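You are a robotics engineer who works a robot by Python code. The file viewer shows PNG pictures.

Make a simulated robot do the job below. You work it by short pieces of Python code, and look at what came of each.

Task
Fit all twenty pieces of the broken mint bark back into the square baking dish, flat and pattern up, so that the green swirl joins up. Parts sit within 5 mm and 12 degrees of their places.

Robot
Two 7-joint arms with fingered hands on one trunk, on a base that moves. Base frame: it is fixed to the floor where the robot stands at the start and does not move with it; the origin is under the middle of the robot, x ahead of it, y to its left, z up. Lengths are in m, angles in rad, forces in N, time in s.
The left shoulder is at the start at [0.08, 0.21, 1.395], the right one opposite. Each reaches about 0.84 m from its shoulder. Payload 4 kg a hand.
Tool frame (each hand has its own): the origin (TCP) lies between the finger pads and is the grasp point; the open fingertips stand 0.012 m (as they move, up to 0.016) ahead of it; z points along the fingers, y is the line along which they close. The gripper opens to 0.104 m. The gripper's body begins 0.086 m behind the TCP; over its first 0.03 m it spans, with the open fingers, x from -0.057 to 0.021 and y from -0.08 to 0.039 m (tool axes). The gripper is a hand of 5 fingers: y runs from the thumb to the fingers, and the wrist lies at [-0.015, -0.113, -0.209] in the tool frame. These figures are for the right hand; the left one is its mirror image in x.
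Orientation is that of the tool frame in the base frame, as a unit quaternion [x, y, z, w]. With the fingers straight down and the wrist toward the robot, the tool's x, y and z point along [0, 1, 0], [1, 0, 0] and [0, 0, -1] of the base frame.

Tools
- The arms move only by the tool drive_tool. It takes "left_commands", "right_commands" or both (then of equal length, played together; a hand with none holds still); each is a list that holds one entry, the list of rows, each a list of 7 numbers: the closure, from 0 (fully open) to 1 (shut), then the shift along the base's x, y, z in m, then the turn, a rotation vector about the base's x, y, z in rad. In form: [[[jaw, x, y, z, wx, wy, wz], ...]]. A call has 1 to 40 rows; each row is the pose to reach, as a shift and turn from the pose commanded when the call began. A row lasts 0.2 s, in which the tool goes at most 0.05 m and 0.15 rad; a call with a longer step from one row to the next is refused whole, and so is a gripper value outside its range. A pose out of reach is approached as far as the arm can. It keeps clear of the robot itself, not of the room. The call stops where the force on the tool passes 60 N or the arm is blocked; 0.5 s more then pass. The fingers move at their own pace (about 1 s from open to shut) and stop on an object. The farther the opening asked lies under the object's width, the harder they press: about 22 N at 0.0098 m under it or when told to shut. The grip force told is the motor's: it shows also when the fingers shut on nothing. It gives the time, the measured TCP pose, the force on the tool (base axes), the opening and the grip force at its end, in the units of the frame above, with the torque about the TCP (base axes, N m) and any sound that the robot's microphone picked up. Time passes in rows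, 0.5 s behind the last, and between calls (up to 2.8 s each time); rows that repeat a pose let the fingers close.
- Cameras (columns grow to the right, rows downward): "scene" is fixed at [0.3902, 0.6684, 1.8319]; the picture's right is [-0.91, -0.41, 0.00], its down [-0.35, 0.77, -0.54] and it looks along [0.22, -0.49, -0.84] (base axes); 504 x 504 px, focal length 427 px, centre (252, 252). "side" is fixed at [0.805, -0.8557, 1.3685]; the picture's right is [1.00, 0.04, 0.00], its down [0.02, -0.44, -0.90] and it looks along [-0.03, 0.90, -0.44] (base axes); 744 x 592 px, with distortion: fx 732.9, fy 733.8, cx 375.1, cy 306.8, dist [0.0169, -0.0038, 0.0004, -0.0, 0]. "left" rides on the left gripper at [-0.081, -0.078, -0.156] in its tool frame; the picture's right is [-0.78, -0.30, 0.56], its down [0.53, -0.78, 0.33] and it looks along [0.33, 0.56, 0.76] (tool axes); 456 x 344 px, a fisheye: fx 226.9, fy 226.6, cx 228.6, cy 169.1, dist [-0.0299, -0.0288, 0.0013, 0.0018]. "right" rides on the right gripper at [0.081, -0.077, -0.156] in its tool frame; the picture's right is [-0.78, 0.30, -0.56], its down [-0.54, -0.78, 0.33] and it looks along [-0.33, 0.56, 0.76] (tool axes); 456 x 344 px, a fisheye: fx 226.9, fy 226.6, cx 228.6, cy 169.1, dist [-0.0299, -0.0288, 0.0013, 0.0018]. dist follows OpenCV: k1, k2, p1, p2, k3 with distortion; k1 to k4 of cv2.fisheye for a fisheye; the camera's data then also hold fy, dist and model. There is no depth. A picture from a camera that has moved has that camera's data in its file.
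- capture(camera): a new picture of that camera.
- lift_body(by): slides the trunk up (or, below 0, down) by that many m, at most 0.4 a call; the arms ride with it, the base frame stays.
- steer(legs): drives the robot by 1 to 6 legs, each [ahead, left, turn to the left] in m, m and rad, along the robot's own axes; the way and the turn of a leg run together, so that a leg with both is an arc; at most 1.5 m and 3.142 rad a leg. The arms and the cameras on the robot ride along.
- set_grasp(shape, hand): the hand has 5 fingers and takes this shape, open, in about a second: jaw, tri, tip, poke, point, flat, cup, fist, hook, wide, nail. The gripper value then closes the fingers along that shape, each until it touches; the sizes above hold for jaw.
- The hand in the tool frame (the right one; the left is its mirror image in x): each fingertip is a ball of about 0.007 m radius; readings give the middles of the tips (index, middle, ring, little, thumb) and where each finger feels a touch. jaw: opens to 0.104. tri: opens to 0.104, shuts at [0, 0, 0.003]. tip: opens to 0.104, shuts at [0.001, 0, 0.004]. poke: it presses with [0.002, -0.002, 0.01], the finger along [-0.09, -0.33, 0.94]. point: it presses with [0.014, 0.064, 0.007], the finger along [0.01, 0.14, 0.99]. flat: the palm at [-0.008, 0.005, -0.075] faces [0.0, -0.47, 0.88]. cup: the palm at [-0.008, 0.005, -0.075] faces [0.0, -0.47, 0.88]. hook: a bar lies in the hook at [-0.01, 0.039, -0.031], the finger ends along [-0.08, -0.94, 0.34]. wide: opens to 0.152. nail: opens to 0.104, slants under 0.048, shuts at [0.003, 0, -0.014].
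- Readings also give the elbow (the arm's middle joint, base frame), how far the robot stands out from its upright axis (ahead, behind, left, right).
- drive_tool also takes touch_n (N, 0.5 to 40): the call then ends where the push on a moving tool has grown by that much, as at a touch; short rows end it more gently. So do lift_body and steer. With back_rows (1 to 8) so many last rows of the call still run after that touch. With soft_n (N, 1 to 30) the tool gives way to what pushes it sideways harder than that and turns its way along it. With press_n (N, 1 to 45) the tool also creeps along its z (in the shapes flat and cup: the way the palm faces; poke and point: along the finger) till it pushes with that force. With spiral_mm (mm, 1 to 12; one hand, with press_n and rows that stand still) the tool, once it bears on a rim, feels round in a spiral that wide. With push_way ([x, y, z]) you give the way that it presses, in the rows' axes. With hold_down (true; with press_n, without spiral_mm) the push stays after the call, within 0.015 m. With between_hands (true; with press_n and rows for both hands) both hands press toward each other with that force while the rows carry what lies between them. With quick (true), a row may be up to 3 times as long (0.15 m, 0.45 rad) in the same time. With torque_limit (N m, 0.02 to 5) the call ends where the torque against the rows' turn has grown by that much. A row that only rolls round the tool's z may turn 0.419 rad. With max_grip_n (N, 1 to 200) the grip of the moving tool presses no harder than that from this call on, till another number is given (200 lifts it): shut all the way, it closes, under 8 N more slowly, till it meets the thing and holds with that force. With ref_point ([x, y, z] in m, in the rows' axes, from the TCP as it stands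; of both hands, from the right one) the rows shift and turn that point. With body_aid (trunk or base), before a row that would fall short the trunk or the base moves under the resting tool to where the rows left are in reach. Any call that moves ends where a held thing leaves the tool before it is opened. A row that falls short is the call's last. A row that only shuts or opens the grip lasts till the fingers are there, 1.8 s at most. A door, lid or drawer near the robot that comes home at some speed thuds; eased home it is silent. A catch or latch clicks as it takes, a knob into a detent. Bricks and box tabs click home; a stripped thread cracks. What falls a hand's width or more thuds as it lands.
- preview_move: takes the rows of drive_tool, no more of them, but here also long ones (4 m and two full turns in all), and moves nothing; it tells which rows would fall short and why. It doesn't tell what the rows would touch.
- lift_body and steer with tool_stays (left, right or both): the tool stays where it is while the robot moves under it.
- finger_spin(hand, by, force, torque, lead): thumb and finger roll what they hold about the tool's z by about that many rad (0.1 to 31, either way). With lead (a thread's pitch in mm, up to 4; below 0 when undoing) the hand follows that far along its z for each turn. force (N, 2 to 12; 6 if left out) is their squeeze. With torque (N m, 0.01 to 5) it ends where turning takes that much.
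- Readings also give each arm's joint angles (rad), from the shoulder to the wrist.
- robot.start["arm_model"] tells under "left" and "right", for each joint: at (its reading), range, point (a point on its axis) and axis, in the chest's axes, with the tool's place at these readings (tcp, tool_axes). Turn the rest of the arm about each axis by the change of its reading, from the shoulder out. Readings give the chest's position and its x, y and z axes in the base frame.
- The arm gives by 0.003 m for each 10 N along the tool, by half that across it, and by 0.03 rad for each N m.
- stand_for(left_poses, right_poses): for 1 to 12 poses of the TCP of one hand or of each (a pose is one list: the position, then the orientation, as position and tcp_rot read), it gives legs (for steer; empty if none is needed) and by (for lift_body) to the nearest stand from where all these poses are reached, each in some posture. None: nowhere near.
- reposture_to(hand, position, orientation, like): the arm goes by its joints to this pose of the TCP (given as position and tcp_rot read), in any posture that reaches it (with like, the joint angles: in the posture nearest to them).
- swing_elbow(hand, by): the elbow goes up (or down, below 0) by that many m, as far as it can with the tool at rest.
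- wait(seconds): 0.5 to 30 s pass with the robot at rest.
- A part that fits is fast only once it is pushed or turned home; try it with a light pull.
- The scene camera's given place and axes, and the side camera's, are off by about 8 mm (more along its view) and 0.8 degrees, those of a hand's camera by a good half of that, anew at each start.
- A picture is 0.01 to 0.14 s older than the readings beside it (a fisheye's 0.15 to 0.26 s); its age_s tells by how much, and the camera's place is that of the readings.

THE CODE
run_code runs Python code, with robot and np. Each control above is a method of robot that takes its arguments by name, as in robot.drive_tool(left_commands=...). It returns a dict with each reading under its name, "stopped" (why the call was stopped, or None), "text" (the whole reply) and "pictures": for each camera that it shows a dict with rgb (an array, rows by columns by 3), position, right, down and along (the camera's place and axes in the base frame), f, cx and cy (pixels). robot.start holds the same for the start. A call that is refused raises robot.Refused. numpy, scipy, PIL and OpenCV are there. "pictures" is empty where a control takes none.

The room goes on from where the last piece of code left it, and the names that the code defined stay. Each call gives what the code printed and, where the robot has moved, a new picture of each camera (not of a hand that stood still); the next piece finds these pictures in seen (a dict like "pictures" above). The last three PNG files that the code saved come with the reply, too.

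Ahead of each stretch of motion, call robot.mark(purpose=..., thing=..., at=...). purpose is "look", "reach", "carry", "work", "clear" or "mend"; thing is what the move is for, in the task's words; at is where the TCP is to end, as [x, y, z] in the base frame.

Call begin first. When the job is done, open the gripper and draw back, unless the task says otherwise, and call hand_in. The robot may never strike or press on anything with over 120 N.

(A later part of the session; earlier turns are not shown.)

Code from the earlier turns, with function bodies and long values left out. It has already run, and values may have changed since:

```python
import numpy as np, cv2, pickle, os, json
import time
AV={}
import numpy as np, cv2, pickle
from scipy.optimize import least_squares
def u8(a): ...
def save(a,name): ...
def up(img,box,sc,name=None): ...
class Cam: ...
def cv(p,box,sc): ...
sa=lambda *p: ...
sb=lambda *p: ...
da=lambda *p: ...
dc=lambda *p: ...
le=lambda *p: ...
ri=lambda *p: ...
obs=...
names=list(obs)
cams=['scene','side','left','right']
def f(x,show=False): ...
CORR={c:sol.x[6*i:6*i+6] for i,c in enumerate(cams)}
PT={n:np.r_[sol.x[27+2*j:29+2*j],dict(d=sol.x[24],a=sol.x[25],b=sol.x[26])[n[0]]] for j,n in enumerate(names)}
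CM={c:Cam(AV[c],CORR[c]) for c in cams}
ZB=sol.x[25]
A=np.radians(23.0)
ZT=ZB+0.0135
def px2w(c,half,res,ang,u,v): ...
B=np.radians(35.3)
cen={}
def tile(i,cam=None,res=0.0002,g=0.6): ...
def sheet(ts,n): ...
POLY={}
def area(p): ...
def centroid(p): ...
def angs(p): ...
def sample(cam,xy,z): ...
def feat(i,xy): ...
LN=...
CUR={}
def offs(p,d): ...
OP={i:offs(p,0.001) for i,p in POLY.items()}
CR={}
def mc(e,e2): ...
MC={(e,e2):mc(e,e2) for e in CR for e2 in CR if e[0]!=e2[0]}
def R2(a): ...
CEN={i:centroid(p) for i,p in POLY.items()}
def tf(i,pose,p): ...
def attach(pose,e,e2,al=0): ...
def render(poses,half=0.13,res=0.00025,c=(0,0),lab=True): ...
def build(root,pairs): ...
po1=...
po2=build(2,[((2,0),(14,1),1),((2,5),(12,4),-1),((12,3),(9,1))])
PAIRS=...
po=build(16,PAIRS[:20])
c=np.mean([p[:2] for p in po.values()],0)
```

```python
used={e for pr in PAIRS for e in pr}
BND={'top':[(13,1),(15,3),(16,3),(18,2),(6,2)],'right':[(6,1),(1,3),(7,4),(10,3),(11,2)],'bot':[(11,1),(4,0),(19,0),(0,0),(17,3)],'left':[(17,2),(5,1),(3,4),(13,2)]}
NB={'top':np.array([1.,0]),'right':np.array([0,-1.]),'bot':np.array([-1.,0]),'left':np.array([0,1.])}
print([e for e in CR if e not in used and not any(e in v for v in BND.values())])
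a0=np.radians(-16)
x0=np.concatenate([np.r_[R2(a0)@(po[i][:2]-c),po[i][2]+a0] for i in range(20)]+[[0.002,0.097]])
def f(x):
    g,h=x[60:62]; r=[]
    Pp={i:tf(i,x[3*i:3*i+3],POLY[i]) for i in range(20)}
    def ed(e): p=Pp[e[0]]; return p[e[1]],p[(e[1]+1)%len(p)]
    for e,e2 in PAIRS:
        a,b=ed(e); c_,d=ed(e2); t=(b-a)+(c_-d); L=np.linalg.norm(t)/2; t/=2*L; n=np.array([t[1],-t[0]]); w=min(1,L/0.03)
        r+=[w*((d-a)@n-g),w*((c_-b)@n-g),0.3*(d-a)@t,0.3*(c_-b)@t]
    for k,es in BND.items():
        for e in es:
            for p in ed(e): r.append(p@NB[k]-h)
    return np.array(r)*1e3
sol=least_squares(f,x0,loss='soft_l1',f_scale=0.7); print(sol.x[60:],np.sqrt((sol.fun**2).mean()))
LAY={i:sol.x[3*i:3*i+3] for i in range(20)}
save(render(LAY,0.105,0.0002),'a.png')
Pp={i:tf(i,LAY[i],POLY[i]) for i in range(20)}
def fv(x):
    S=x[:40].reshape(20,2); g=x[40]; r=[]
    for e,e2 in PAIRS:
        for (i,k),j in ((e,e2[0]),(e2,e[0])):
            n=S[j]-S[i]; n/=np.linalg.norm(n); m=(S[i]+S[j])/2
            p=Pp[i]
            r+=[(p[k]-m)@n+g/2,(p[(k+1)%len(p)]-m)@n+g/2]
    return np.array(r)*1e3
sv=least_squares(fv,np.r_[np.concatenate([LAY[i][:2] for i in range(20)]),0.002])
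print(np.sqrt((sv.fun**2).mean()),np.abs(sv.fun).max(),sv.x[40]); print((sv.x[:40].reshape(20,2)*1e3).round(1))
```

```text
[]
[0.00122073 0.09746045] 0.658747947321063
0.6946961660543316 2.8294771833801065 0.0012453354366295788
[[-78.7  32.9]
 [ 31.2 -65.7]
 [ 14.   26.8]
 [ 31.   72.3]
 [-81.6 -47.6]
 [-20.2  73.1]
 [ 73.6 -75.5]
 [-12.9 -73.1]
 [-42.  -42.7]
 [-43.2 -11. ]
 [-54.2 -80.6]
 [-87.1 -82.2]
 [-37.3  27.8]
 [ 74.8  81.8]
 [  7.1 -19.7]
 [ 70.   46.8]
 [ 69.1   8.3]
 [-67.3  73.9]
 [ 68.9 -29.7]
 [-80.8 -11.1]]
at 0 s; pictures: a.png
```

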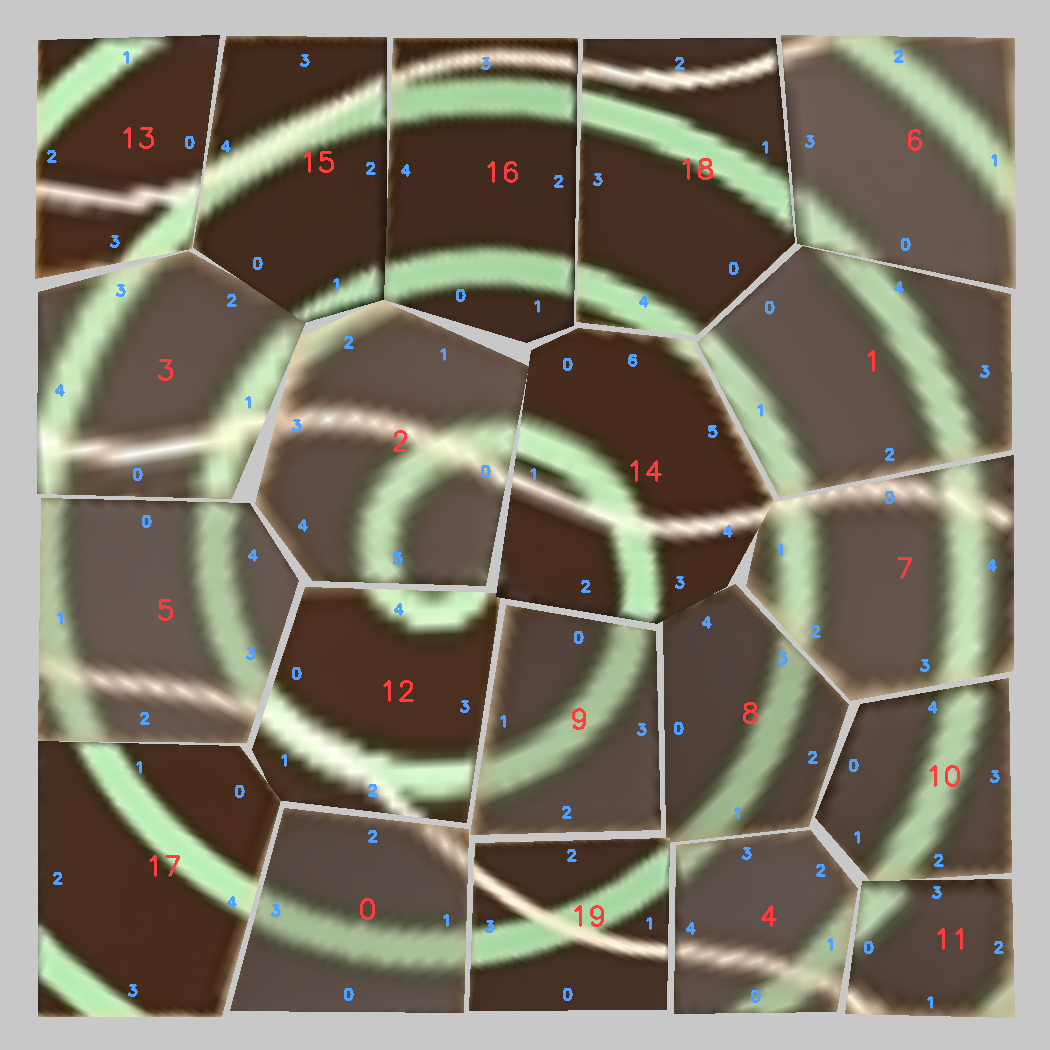

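```python
from scipy.interpolate import CubicSpline
img=render(LAY,0.105,0.0002,lab=False).astype(float)
n=img.shape[0]; a=0.105-(np.arange(n)+.5)*0.0002; X,Y=np.meshgrid(a,a,indexing='ij')
bgm=(np.abs(img-200).sum(-1)<1)
G=(img[...,1]-img[...,0]>18)&(img[...,1]>150)&~bgm
gx,gy=X[G][::7],Y[G][::7]
def spd(p,x,y):
    r=np.hypot(x-p[0],y-p[1]); th=-np.arctan2(y-p[1],x-p[0])
    ph=(r-p[2])/p[3]-th/(2*np.pi)
    return (ph-np.round(ph))*p[3]
best=None
for r0 in np.arange(0,0.03,0.005):
    s_=least_squares(lambda p:spd(p,gx,gy)*1e3,[-0.008,0.01,r0,0.031],loss='soft_l1',f_scale=3)
    if best is None or s_.cost<best.cost: best=s_
print(best.x,np.sqrt((best.fun**2).mean()))
Wp={0:[],1:[],2:[]}
for i,ls in CUR.items():
    for ty,c_ in ls:
        if ty=='W':
            q=tf(i,LAY[i],c_[18:-18:4]) if i not in (0,6,11) else tf(i,LAY[i],c_[35:45:3]); m=q[:,0].mean(); Wp[0 if m>0.05 else 1 if m>-0.015 else 2].append(q)
KN=np.linspace(-0.1,0.1,11)
WS=[]
for k in range(3):
    q=np.vstack(Wp[k])
    bb=None
    for kk in (40,55,70):
      for ph in (0,2,4):
        s_=least_squares(lambda p:(p[0]+p[1]*q[:,1]+p[2]*np.sin(p[3]*q[:,1]+p[4])-q[:,0])*1e3,[q[:,0].mean(),0.2,0.005,kk,ph])
        if bb is None or s_.cost<bb.cost: bb=s_
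    p=bb.x; print(k,p,np.sqrt((bb.fun**2).mean())); WS.append(p)
out=img.copy()
out[np.abs(np.abs(spd(best.x,X,Y))-0.0037)<0.00015]=(255,0,0)
for p in WS: out[np.abs(p[0]+p[1]*Y+p[2]*np.sin(p[3]*Y+p[4])-X)<0.0002]=(0,0,255)
save(out,'a.png'); SP0=best.x
```

```text
[-0.00644718  0.00108084  0.05188659  0.00433834] 1.222307374115406
0 [ 8.87544098e-02 -2.03497062e-01 -7.11342367e-03  5.30595880e+01
  3.67791803e+00] 0.667725614722383
1 [9.87726606e-03 1.32724082e-01 7.44863509e-03 5.79841227e+01
 6.00202826e+00] 0.430381366385015
2 [-6.92253552e-02  4.87483247e-01  6.69835413e-03  5.83916364e+01
  1.12842622e+01] 0.46027045620780077
at 0 s; pictures: a.png
```

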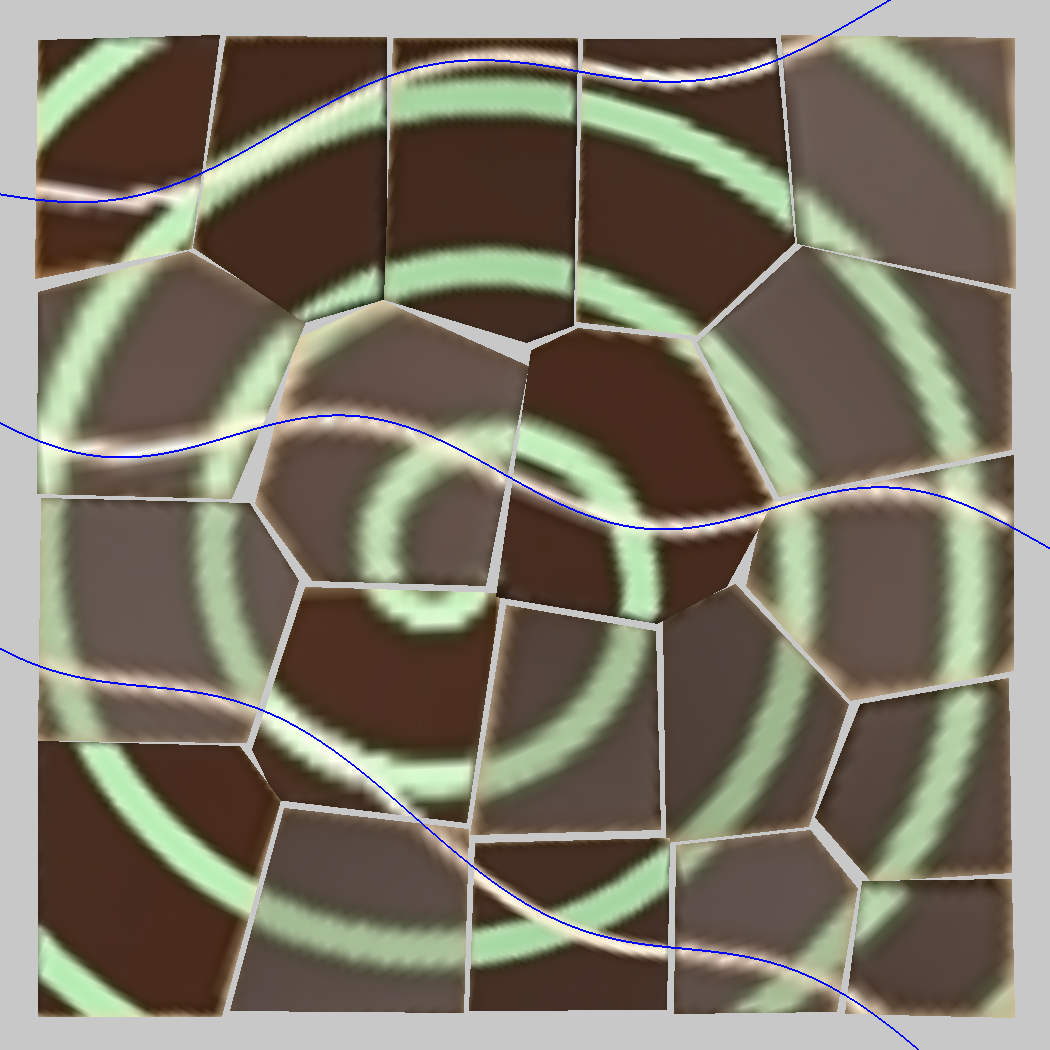

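```python
best=None
for r0 in np.arange(0,0.03,0.005):
    s_=least_squares(lambda p:spd(p,gx,gy)*1e3,[-0.008,0.01,r0,0.032],bounds=([-1,-1,-1,0.028],[1,1,1,0.04]),loss='soft_l1',f_scale=3)
    if best is None or s_.cost<best.cost: best=s_
print(best.x,np.sqrt((best.fun**2).mean())); SP0=best.x
lib2=r'''
def R2(a): return np.array([[np.cos(a),-np.sin(a)],[np.sin(a),np.cos(a)]])
def area(p): return 0.5*np.sum(p[:,0]*np.roll(p[:,1],-1)-p[:,1]*np.roll(p[:,0],-1))
def centroid(p):
    q=np.roll(p,-1,0); c=p[:,0]*q[:,1]-q[:,0]*p[:,1]
    return ((p+q)*c[:,None]).sum(0)/(3*c.sum())
def clip_poly(p,n,c):
    d=p@n-c
    if (d<=0).all(): return p
    out=[]
    for k in range(len(p)):
        j=(k+1)%len(p)
        if d[k]<=0: out.append(p[k])
        if d[k]*d[j]<0: out.append(p[k]+(p[j]-p[k])*d[k]/(d[k]-d[j]))
    return np.array(out)
def vcell(S,i,g,h):
    p=np.array([[h,h],[-h,h],[-h,-h],[h,-h]],float)
    for j in np.argsort(np.linalg.norm(S-S[i],axis=1))[1:10]:
        n=S[j]-S[i]; n=n/np.linalg.norm(n); p=clip_poly(p,n,n@(S[i]+S[j])/2-g/2)
    return p
def pat_sd(pp,x,y):
    # signed distances (inside<0) of the green band and the white lines, layout frame
    dx=x-pp[0]; dy=y-pp[1]; r=np.hypot(dx,dy)+1e-9; th=-np.arctan2(dy,dx)
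    ph=(r-pp[2])/pp[3]-th/(2*np.pi); k=np.round(ph); rc=r-(ph-k)*pp[3]
    b=pp[3]/(2*np.pi); d=np.abs(ph-k)*pp[3]*np.maximum(rc,0.002)/np.sqrt(np.maximum(rc,0.002)**2+b*b)
    g=np.maximum(d-pp[4],(pp[6]-rc)*1.5)
    w=np.full_like(g,1.0)
    for m in range(3):
        o,a,A_,kk,f=pp[7+5*m:12+5*m]
        u=x*np.cos(a)-y*np.sin(a); s=x*np.sin(a)+y*np.cos(a)
        w=np.minimum(w,np.abs(o+A_*np.sin(kk*s+f)-u)/np.sqrt(1+(A_*kk*np.cos(kk*s+f))**2)-pp[5])
    return g,w
class ROI:
    def __init__(s,cam,box,ss=2):
        H_,W_=cam.img.shape[:2]
        x0,y0,x1,y1=[int(round(v)) for v in box]; x0=max(x0,0); y0=max(y0,0); x1=min(x1,W_); y1=min(y1,H_)
        s.box=(x0,y0,x1,y1); s.ss=ss; s.f=cam.fx*ss
        u=x0+(np.arange((x1-x0)*ss)+.5)/ss-.5; v=y0+(np.arange((y1-y0)*ss)+.5)/ss-.5
        U,V_=np.meshgrid(u,v); s.rc=(cam.ray(np.stack([U,V_],-1))@cam.R).astype(np.float32)
        s.img=np.asarray(cam.img,np.float32)[y0:y1,x0:x1]
        s.h,s.w=s.img.shape[:2]
        s.U,s.V=np.meshgrid(np.linspace(-1,1,s.w),np.linspace(-1,1,s.h))
    def sd(s,pc):
        # pc: convex loop in camera axes; signed distance in subpixels, inside>0
        n=np.cross(pc,np.roll(pc,-1,0)); n/=np.linalg.norm(n,axis=1,keepdims=True)+1e-12
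        if (n@pc.mean(0)).sum()<0: n=-n
        n=n.astype(np.float32); out=s.rc@n[0]
        for k in range(1,len(n)): np.minimum(out,s.rc@n[k],out=out)
        return out*s.f
    def down(s,a,psf):
        sg,am=psf[:2]
        b=cv2.GaussianBlur(a,(0,0),max(sg*s.ss,0.3))
        b=cv2.resize(b,(s.w,s.h),interpolation=cv2.INTER_AREA)
        if am: b=b+am*(b-cv2.GaussianBlur(b,(0,0),psf[2] if len(psf)>2 else 1.0))
        return b
def hull_loop(pc):
    m=pc.mean(0); m=m/np.linalg.norm(m); a=np.cross(m,[0.3,1,0.1]); a/=np.linalg.norm(a); b=np.cross(m,a)
    q=np.c_[pc@a,pc@b]/(pc@m)[:,None]
    return pc[cv2.convexHull((q*1000).astype(np.float32),returnPoints=False)[:,0]]
def cov(sd): return np.clip(0.5+sd*0.8,0,1)
def piece_layers(roi,camR,camp,poly,Rw,tw,H,pp,org):
    # poly in layout frame; org = its reference point there; Rw,tw = pose of that point on the TOP face
    Rc=camR.T@Rw; tc=camR.T@(tw-camp)
    top=np.c_[poly-org,np.zeros(len(poly))]@Rc.T+tc; bot=top-H*Rc[:,2]
    ssd=roi.sd(hull_loop(np.vstack([top,bot]))); sil=cov(ssd); tp=cov(roi.sd(top))
    o=(-tc@Rc).astype(np.float32); r=roi.rc@Rc.astype(np.float32); t=-o[2]/np.minimum(r[...,2],-0.02)
    x=o[0]+r[...,0]*t+np.float32(org[0]); y=o[1]+r[...,1]*t+np.float32(org[1])
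    g,w=pp(x,y) if callable(pp) else pat_sd(pp,x,y)
    px=np.linalg.norm(tc)/roi.f/np.sqrt(max(abs(Rc[:,2]@tc)/np.linalg.norm(tc),0.1))
    return sil,tp,cov(-g/px).astype(np.float32),cov(-w/px).astype(np.float32),ssd,px
def Rz(a): return np.array([[np.cos(a),-np.sin(a),0],[np.sin(a),np.cos(a),0],[0,0,1.]])
'''
open('lib2.py','w').write(lib2); exec(lib2)
PP=list(SP0)+[0.0036,0.0012,0.003]
for k in range(3):
    q=np.vstack(Wp[k]); p=WS[k]
    def fw(z):
        u=q[:,0]*np.cos(z[1])-q[:,1]*np.sin(z[1]); s=q[:,0]*np.sin(z[1])+q[:,1]*np.cos(z[1])
        return (z[0]+z[2]*np.sin(z[3]*s+z[4])-u)*1e3
    bb=min((least_squares(fw,[p[0]*np.cos(np.arctan(p[1])),np.arctan(p[1]),0.007,55,ph]) for ph in range(6)),key=lambda s:s.cost)
    print(bb.x,np.sqrt((bb.fun**2).mean())); PP+=list(bb.x)
PP=np.array(PP)
g,w=pat_sd(PP,X,Y); out=img.copy(); out[np.abs(g)<0.00012]=(255,0,0); out[np.abs(w)<0.00012]=(0,0,255)
SEED=sv.x[:40].reshape(20,2)
for i in range(20):
    p=vcell(SEED,i,0.0012,0.0975); cv2.polylines(out,[np.c_[(0.105-p[:,1])/0.0002,(0.105-p[:,0])/0.0002].round().astype(np.int32)],True,(255,255,0),1)
save(out,'a.png')
```

```text
[-0.00798258  0.01194997 -0.0085263   0.03393806] 1.776325817790805
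[ 8.69937196e-02 -2.01766639e-01 -7.03656812e-03  5.21104823e+01
  4.59206503e+00] 0.6273125012994147
[ 9.75929147e-03  1.31779310e-01  7.38296934e-03  5.77119921e+01
 -3.57290508e-01] 0.4409047631061081
[-6.22694465e-02  4.52942877e-01  6.06045354e-03  5.26182990e+01
  2.91536955e-01] 0.5318987146031243
at 0 s; pictures: a.png
```

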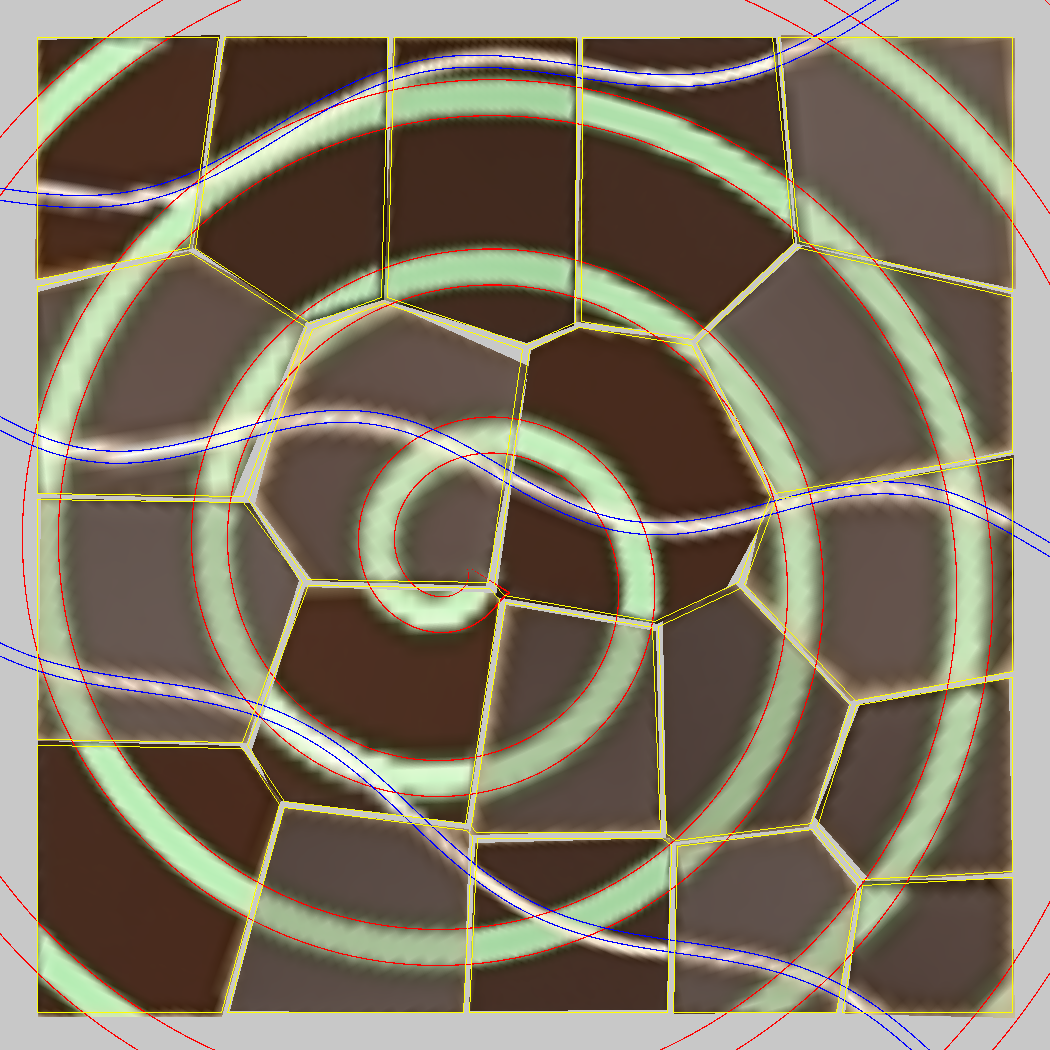

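```python
lib3=r'''
def basis(roi,L,psf):
    sil,tp,g,w,ssd,px=L
    tp=np.minimum(tp,sil); W=tp*w; G=tp*g*(1-w); T=tp-W-G; S=sil-tp; Bg=1-sil
    sh=Bg*np.exp(np.minimum(ssd,0)*px/0.004)
    b1=roi.down(np.stack([Bg,S,T,G],-1).astype(np.float32),psf); b2=roi.down(np.stack([W,sh],-1).astype(np.float32),psf)
    return np.concatenate([b1,b2,(b1[...,0]*roi.U)[...,None],(b1[...,0]*roi.V)[...,None]],-1)
PRI=np.array([[220,190,150],[40,28,24],[85,62,56],[165,225,175],[245,235,225],[0,0,0],[0,0,0],[0,0,0]],float)
LAM=np.array([0.01,0.5,0.01,1.0,1.5,0.5,0.1,0.1])
def lin_res(Bm,I,wt,pri=None,lam=None):
    pri=PRI if pri is None else pri; lam=LAM if lam is None else lam
    Bw=Bm*wt[:,None]; Iw=I*wt[:,None]
    col=np.linalg.solve(Bw.T@Bw+np.diag(lam),Bw.T@Iw+lam[:,None]*pri)
    return (Bw@col-Iw),col
'''
open('lib3.py','w').write(lib3); exec(lib3)
ORG={i:centroid(vcell(SEED,i,0.0012,0.0975)) for i in range(20)}
WP={}
for i in range(20):
    th=-LAY[i][2]; WP[i]=np.r_[CEN[i]+R2(th)@(ORG[i]-LAY[i][:2]),th]
# parameter vector
iS=0;iG=40;iHf=41;iH=42;iZ=43;iP=44;iW=66;iC=126;iF=150;iPT=158
xx=np.r_[SEED.ravel(),0.0012,0.0975,0.0135,ZB,PP,np.concatenate([WP[i] for i in range(20)]),np.concatenate([CORR[c] for c in cams]),[0.5,0.3,0.5,0.3,0.7,0,1.0,0],np.concatenate([PT[n][:2] for n in names]),PT['dFR'][2]]
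stp=np.r_[[2e-4]*40,2e-4,2e-4,2e-4,2e-4,[2e-4,2e-4,2e-4,5e-5,1e-4,1e-4,5e-4],[2e-4,2e-3,2e-4,0.3,0.02]*3,[2e-4,2e-4,5e-3]*20,[2e-4,2e-4,2e-4,2e-4,2e-4,2e-4]*4,[0.05,0.05]*4,[2e-4]*25]
def geo(x,i):
    p=vcell(x[:40].reshape(20,2),i,x[iG],x[iHf]); w=x[iW+3*i:iW+3*i+3]
    return p,Rz(w[2]),np.r_[w[:2],x[iZ]+x[iH]]
def camx(x,c):
    k=cams.index(c); return Cam(AV[c],x[iC+6*k:iC+6*k+6])
def lay(x,i,c,roi):
    C=camx(x,c); p,R,t=geo(x,i)
    return piece_layers(roi,C.R,C.p,p,R,t,x[iH],x[iP:iP+22],ORG[i])
VIEWS=[]
vis={'scene':range(20),'side':[i for i in range(20) if i not in (3,7)],'left':[3,7,6,10,11,12,14,17],'right':[12,13,14,15,16,17,18,19]}
for c in cams:
    C=camx(xx,c)
    for i in vis[c]:
        p,R,t=geo(xx,i); top=np.c_[p-ORG[i],np.zeros(len(p))]@R.T+t
        uv=C.proj(np.vstack([top,top-[0,0,0.0135]]))
        roi=ROI(C,np.r_[uv.min(0)-6,uv.max(0)+7],2)
        dn=lambda a:cv2.resize(a,(roi.w,roi.h),interpolation=cv2.INTER_AREA)
        m=dn(lay(xx,i,c,roi)[4])>-2*3.5
        for j in range(20):
            if j!=i and np.linalg.norm(WP[i][:2]-WP[j][:2])<0.13: m&=dn(lay(xx,j,c,roi)[4])<-2*2
        VIEWS.append(dict(i=i,c=c,roi=roi,m=m,wt=np.ones(m.sum())))
def vres(x,v,full=False):
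    k=cams.index(v['c']); Bm=basis(v['roi'],lay(x,v['i'],v['c'],v['roi']),x[iF+2*k:iF+2*k+2])
    r,col=lin_res(Bm[v['m']],v['roi'].img[v['m']],v['wt'])
    if full: return r/v['wt'][:,None],Bm@col
    return r.ravel()
def extra(x):
    r=[]
    for k,c in enumerate(cams):
        s=1 if k<2 else 0.6
        r+=list(x[iC+6*k:iC+6*k+3]/(0.005*s))+list(x[iC+6*k+3:iC+6*k+6]/(0.008*s))
    CC={c:camx(x,c) for c in cams}
    for j,n in enumerate(names):
        Xp=np.r_[x[iPT+2*j:iPT+2*j+2],x[-1] if n[0]=='d' else x[iZ]]
        for c,uv in obs[n].items(): r+=list((CC[c].proj(Xp)-uv)/0.5)
    r+=list((x[:40]-SEED.ravel())/0.005)+[(x[iP+6]-0.003)/0.002]
    return np.array(r)
def gn_iter(x,SIG=25.):
    n=len(x); Hs=np.zeros((n,n)); gr=np.zeros(n); tot=0;cnt=0
    for v in VIEWS:
        i=v['i']; k=cams.index(v['c'])
        r,_=vres(x,v,True); e=np.sqrt((r**2).mean(1)); v['wt']=1/np.sqrt(1+(e/15)**2)
        r0=vres(x,v); tot+=(r0**2).sum(); cnt+=len(r0)
        nb=[i]+[b[0] for a,b in PAIRS if a[0]==i]+[a[0] for a,b in PAIRS if b[0]==i]
        idx=[2*j+d for j in nb for d in (0,1)]+[iG,iHf,iH,iZ]+list(range(iP,iP+7))+list(range(iW+3*i,iW+3*i+3))+list(range(iC+6*k,iC+6*k+6))+[iF+2*k,iF+2*k+1]
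        wl=0 if ORG[i][0]>0.05 else 1 if ORG[i][0]>-0.015 else 2
        if i==7: wl=1
        idx+=list(range(iP+7+5*wl,iP+12+5*wl))
        J=[]
        for q in idx:
            x1=x.copy(); x1[q]+=stp[q]/2; J.append((vres(x1,v)-r0)*2)
        J=np.array(J).T/SIG; Hs[np.ix_(idx,idx)]+=J.T@J; gr[idx]+=J.T@r0/SIG
    r0=extra(x); J=[]
    for q in range(n):
        x1=x.copy(); x1[q]+=stp[q]; J.append(extra(x1)-r0)
    J=np.array(J).T; Hs+=J.T@J; gr+=J.T@r0
    d=-np.linalg.solve(Hs+1e-3*np.eye(n),gr)
    return x+d*stp,np.sqrt(tot/cnt),Hs
t0=time.time()
for it in range(3):
    xx,e,Hs=gn_iter(xx); print(it,round(e,2),xx[40:44].round(5),xx[iF:iF+8].round(2),round(time.time()-t0))
```

```text
0 8.68 [0.00125 0.09763 0.01315 0.87289] [ 0.37  0.22  0.43  0.18  0.73 -0.11  1.36  1.01] 12
1 7.9 [0.00127 0.09772 0.01275 0.87321] [0.31 0.24 0.39 0.24 0.8  0.27 1.32 1.23] 24
2 7.43 [0.00128 0.09778 0.01236 0.87356] [0.28 0.24 0.37 0.33 0.8  0.44 1.3  1.24] 36
at 0 s; pictures: none, as the robot has not moved
```

```python
t0=time.time()
for it in range(6):
    xx,e,Hs=gn_iter(xx); print(it,round(e,2),xx[40:44].round(5),xx[iF:iF+8].round(2),round(time.time()-t0))
sd=np.sqrt(np.diag(np.linalg.inv(Hs+1e-3*np.eye(len(xx)))))*stp
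print(sd[40:44]*1e3, xx[iP:iP+7], xx[iC:iC+24].reshape(4,6).round(4), xx[-1])
def showv(x,vs,n=4,sz=170):
    ts=[]
    for v in vs:
        r,mo=vres(x,v,True); I=v['roi'].img
        k=sz/max(I.shape[:2]); t=np.zeros((sz,2*sz,3),np.uint8)
        for j,a in enumerate((I,mo)):
            a=cv2.resize(u8(a),None,fx=k,fy=k,interpolation=cv2.INTER_NEAREST)[:sz,:sz]; t[:a.shape[0],j*sz:j*sz+a.shape[1]]=a
        cv2.putText(t,'%d %s %.1f'%(v['i'],v['c'],np.sqrt((r**2).mean())),(2,12),0,0.45,(255,0,0),1); ts.append(t)
    return sheet(ts,n)
save(showv(xx,VIEWS[:20]),'a.png'); save(showv(xx,VIEWS[20:38]),'b.png'); save(showv(xx,VIEWS[38:]),'c.png')
```

```text
0 7.18 [0.00129 0.09783 0.01211 0.87395] [0.27 0.23 0.35 0.37 0.79 0.48 1.29 1.2 ] 12
1 7.05 [0.0013  0.09785 0.01198 0.87426] [0.26 0.22 0.35 0.39 0.78 0.47 1.29 1.17] 23
2 6.99 [0.00131 0.09787 0.01192 0.87441] [0.26 0.21 0.34 0.39 0.78 0.46 1.29 1.17] 34
3 6.97 [0.00131 0.09789 0.01189 0.87454] [0.26 0.21 0.34 0.4  0.78 0.45 1.28 1.15] 44
4 6.97 [0.00132 0.09789 0.01187 0.87471] [0.26 0.2  0.33 0.4  0.78 0.45 1.28 1.16] 55
5 6.96 [0.00133 0.0979  0.01186 0.87486] [0.26 0.2  0.33 0.4  0.78 0.45 1.28 1.16] 68
[0.02595854 0.03433293 0.01533977 0.13351516] [-0.0079315   0.01171019 -0.00879147  0.03415866  0.00358615  0.00144131
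  0.00282495] [[ 0.002   0.0028  0.0017  0.0056  0.0116 -0.0113]
 [-0.0035 -0.0026  0.0003 -0.0056  0.0068  0.0046]
 [-0.002  -0.003   0.0074  0.0007  0.0064  0.0015]
 [ 0.0028 -0.0001  0.0026 -0.0014 -0.0009 -0.0001]] 0.8957037038096781
at 0 s; pictures: a.png, b.png, c.png
```

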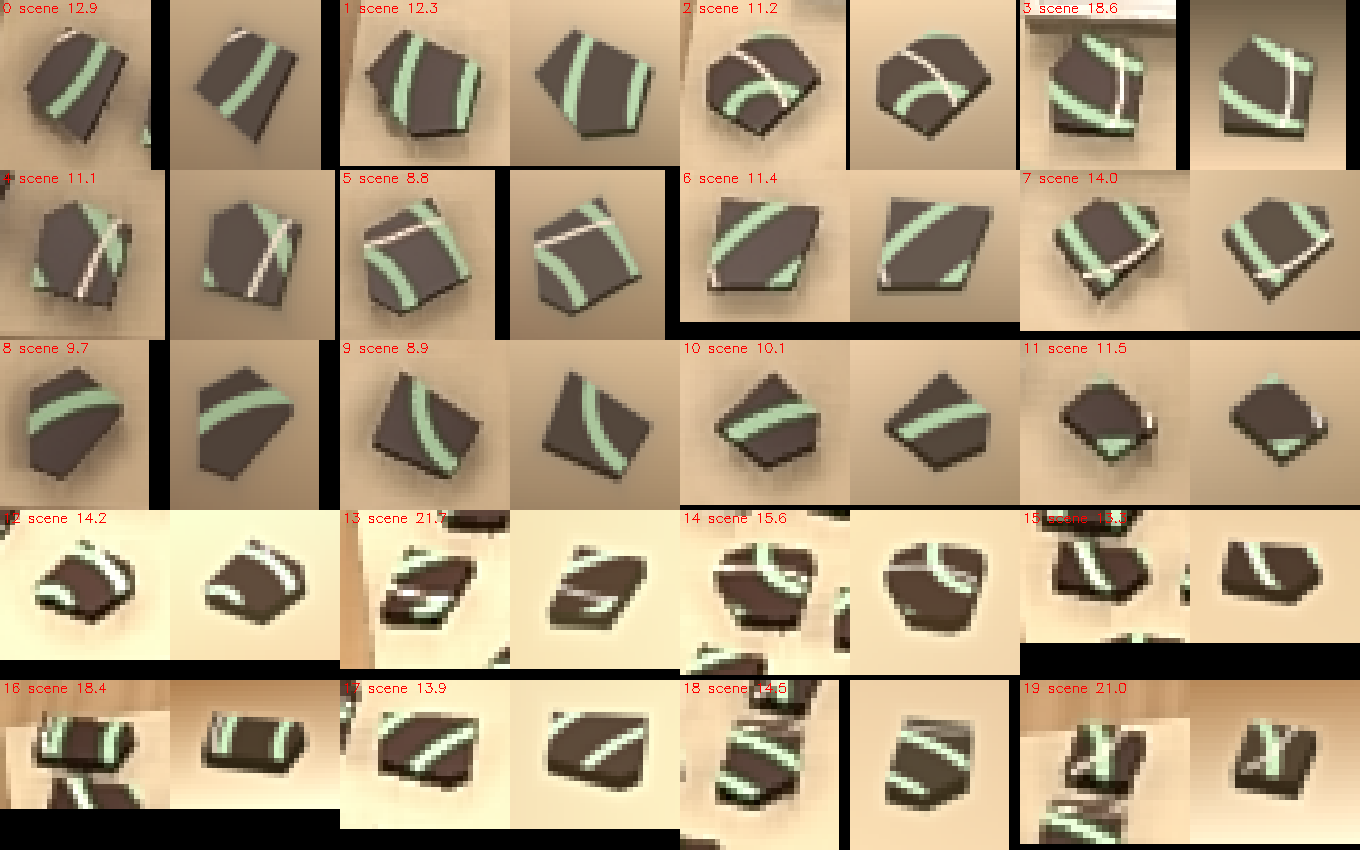

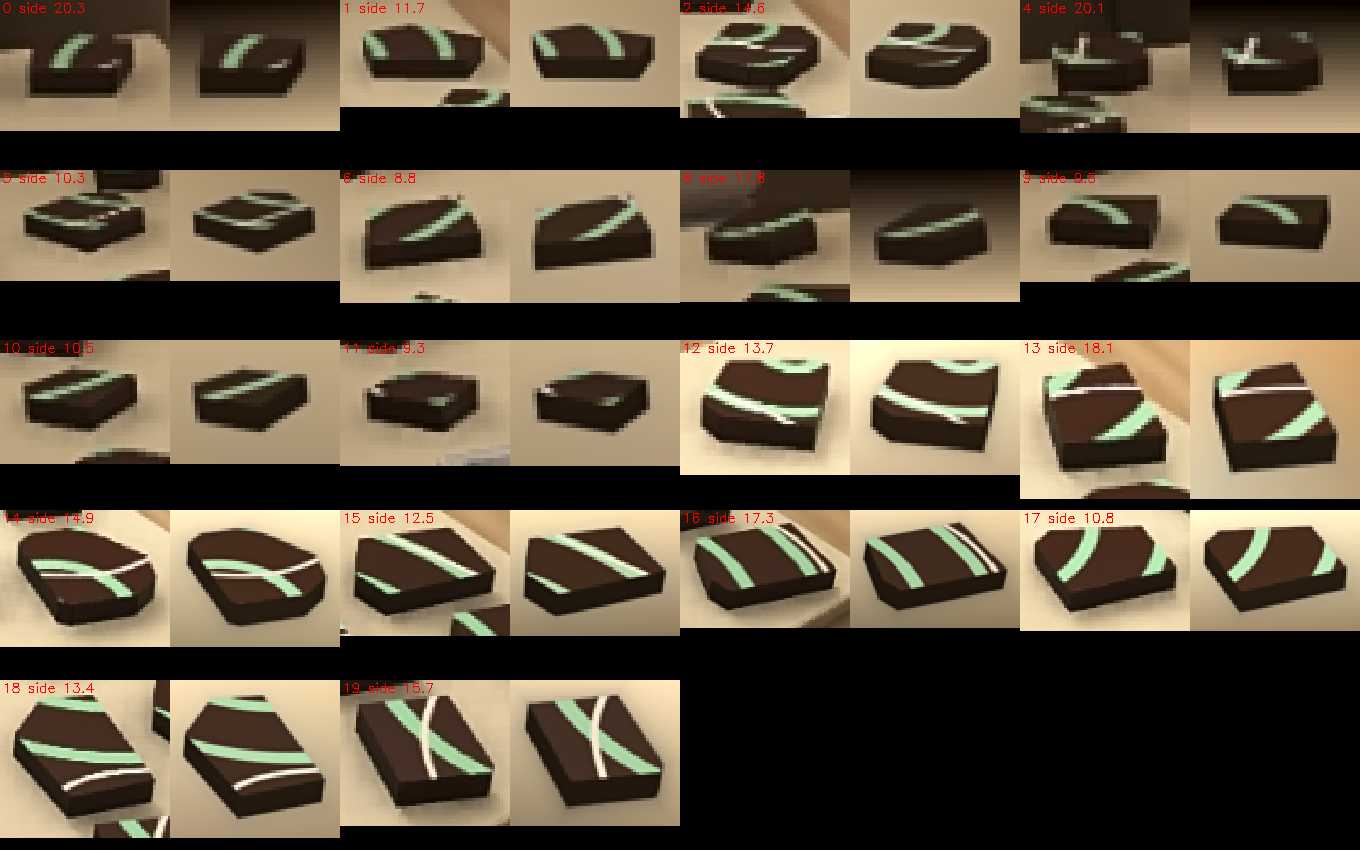

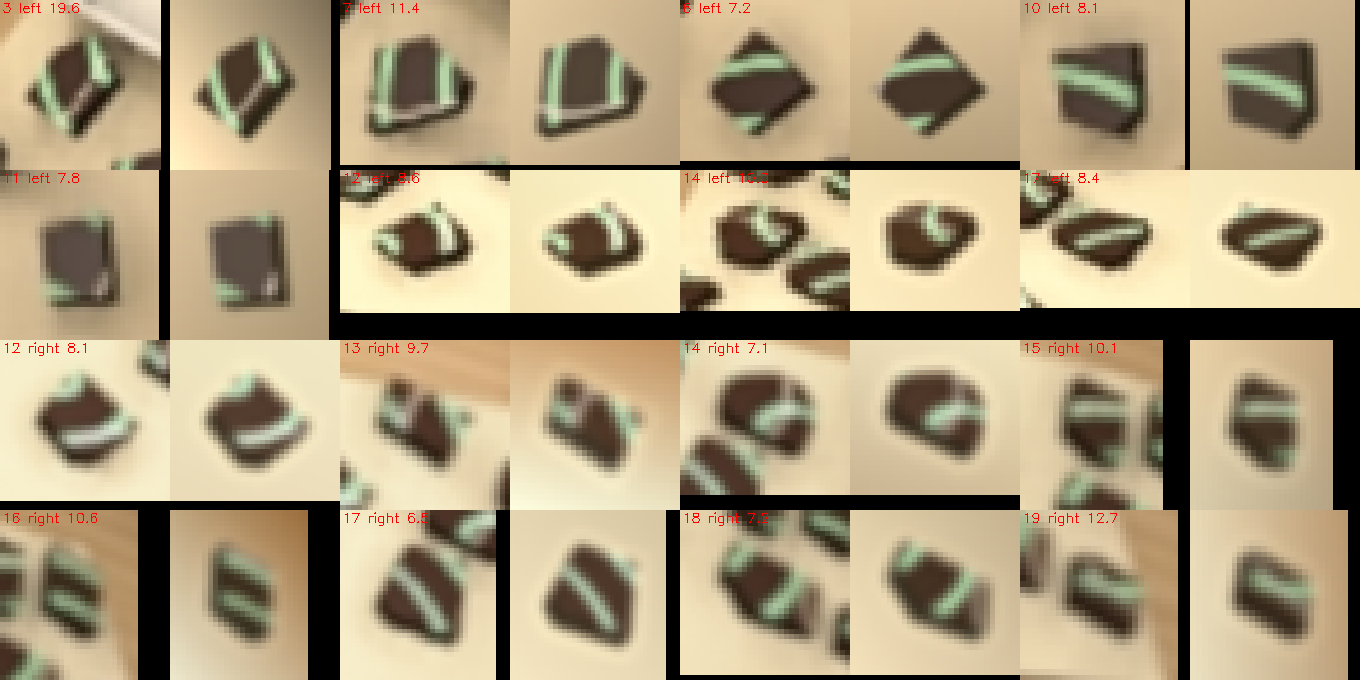

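```python
pickle.dump(dict(xx=xx,ORG=ORG,PAIRS=PAIRS),open('fit0.pkl','wb'))
CM={c:camx(xx,c) for c in cams}
PT={n:np.r_[xx[iPT+2*j:iPT+2*j+2],xx[-1] if n[0]=='d' else xx[iZ]] for j,n in enumerate(names)}
q=np.array([PT['d'+n] for n in ['FR','NR','NL','FL']]); DC=q.mean(0); print(DC,[np.linalg.norm(q[i]-q[i-1]).round(4) for i in range(4)],[np.degrees(np.arctan2(*(q[i]-q[i-1])[1::-1])).round(2) for i in range(4)])
def dish_loops(d):
    cx,cy,a,ho,hi,zr,zf,zb=d
    sq=np.array([[1,1],[-1,1],[-1,-1],[1,-1.]])@R2(a).T
    mk=lambda h,z:np.c_[sq*h+[cx,cy],np.full(4,z)]
    return mk(ho,zr),mk(ho,zb),mk(hi,zr),mk(hi,zf)
def dish_layers(roi,C,d):
    ot,ob,it,ib=[(l-C.p)@C.R for l in dish_loops(d)]
    cp=R2(d[2]).T@(C.p[:2]-d[:2]); nrm=np.array([[0,1],[-1,0],[0,-1],[1,0.]])
    sil=cov(roi.sd(hull_loop(np.vstack([ot,ob])))); top=np.minimum(cov(roi.sd(ot)),sil); ins=cov(roi.sd(it)); fsd=roi.sd(ib); fl=np.minimum(cov(fsd),ins)
    Ls=[1-sil,top-ins,fl,fl*np.exp(-np.maximum(fsd,0)/roi.f*np.linalg.norm(ot.mean(0))/0.006)]
    for tot,a,b,sg,h in ((sil-top,ot,ob,1,d[3]),(ins-fl,it,ib,-1,d[4])):
        fs=[cov(roi.sd(np.array([a[k],a[(k+1)%4],b[(k+1)%4],b[k]]))+1)+1e-4 for k in range(4) if sg*(nrm[k]@cp-h)>0]
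        s_=sum(fs)
        Ls+=[tot*f_/s_ for f_ in fs]
    return Ls
D0=np.r_[DC[:2],np.radians(23.1),0.106,0.099,0.8945,0.882,xx[iZ]]
def drawloops(c,d,box,sc):
    im=up(CM[c].img,box,sc).copy()
    for l,col in zip(dish_loops(d),[(255,0,0),(255,0,255),(0,160,0),(0,0,255)]):
        for k in range(4):
            pts=l[k]+np.linspace(0,1,25)[:,None]*(l[(k+1)%4]-l[k])
            for u in (CM[c].proj(pts)-box[:2]+.5)*sc-.5: cv2.circle(im,tuple(u.round().astype(int)),1,col,-1)
    return im
save(drawloops('side',D0,(240,255,440,365),7),'a.png')
save(drawloops('scene',D0,(168,203,272,292),10),'b.png')
save(drawloops('left',D0,(235,52,355,160),9),'c.png')
```

```text
[0.708496   0.12466177 0.8957037 ] [np.float64(0.212), np.float64(0.2117), np.float64(0.2112), np.float64(0.2107)] [np.float64(-66.71), np.float64(-157.1), np.float64(113.03), np.float64(23.11)]
at 0 s; pictures: a.png, b.png, c.png
```

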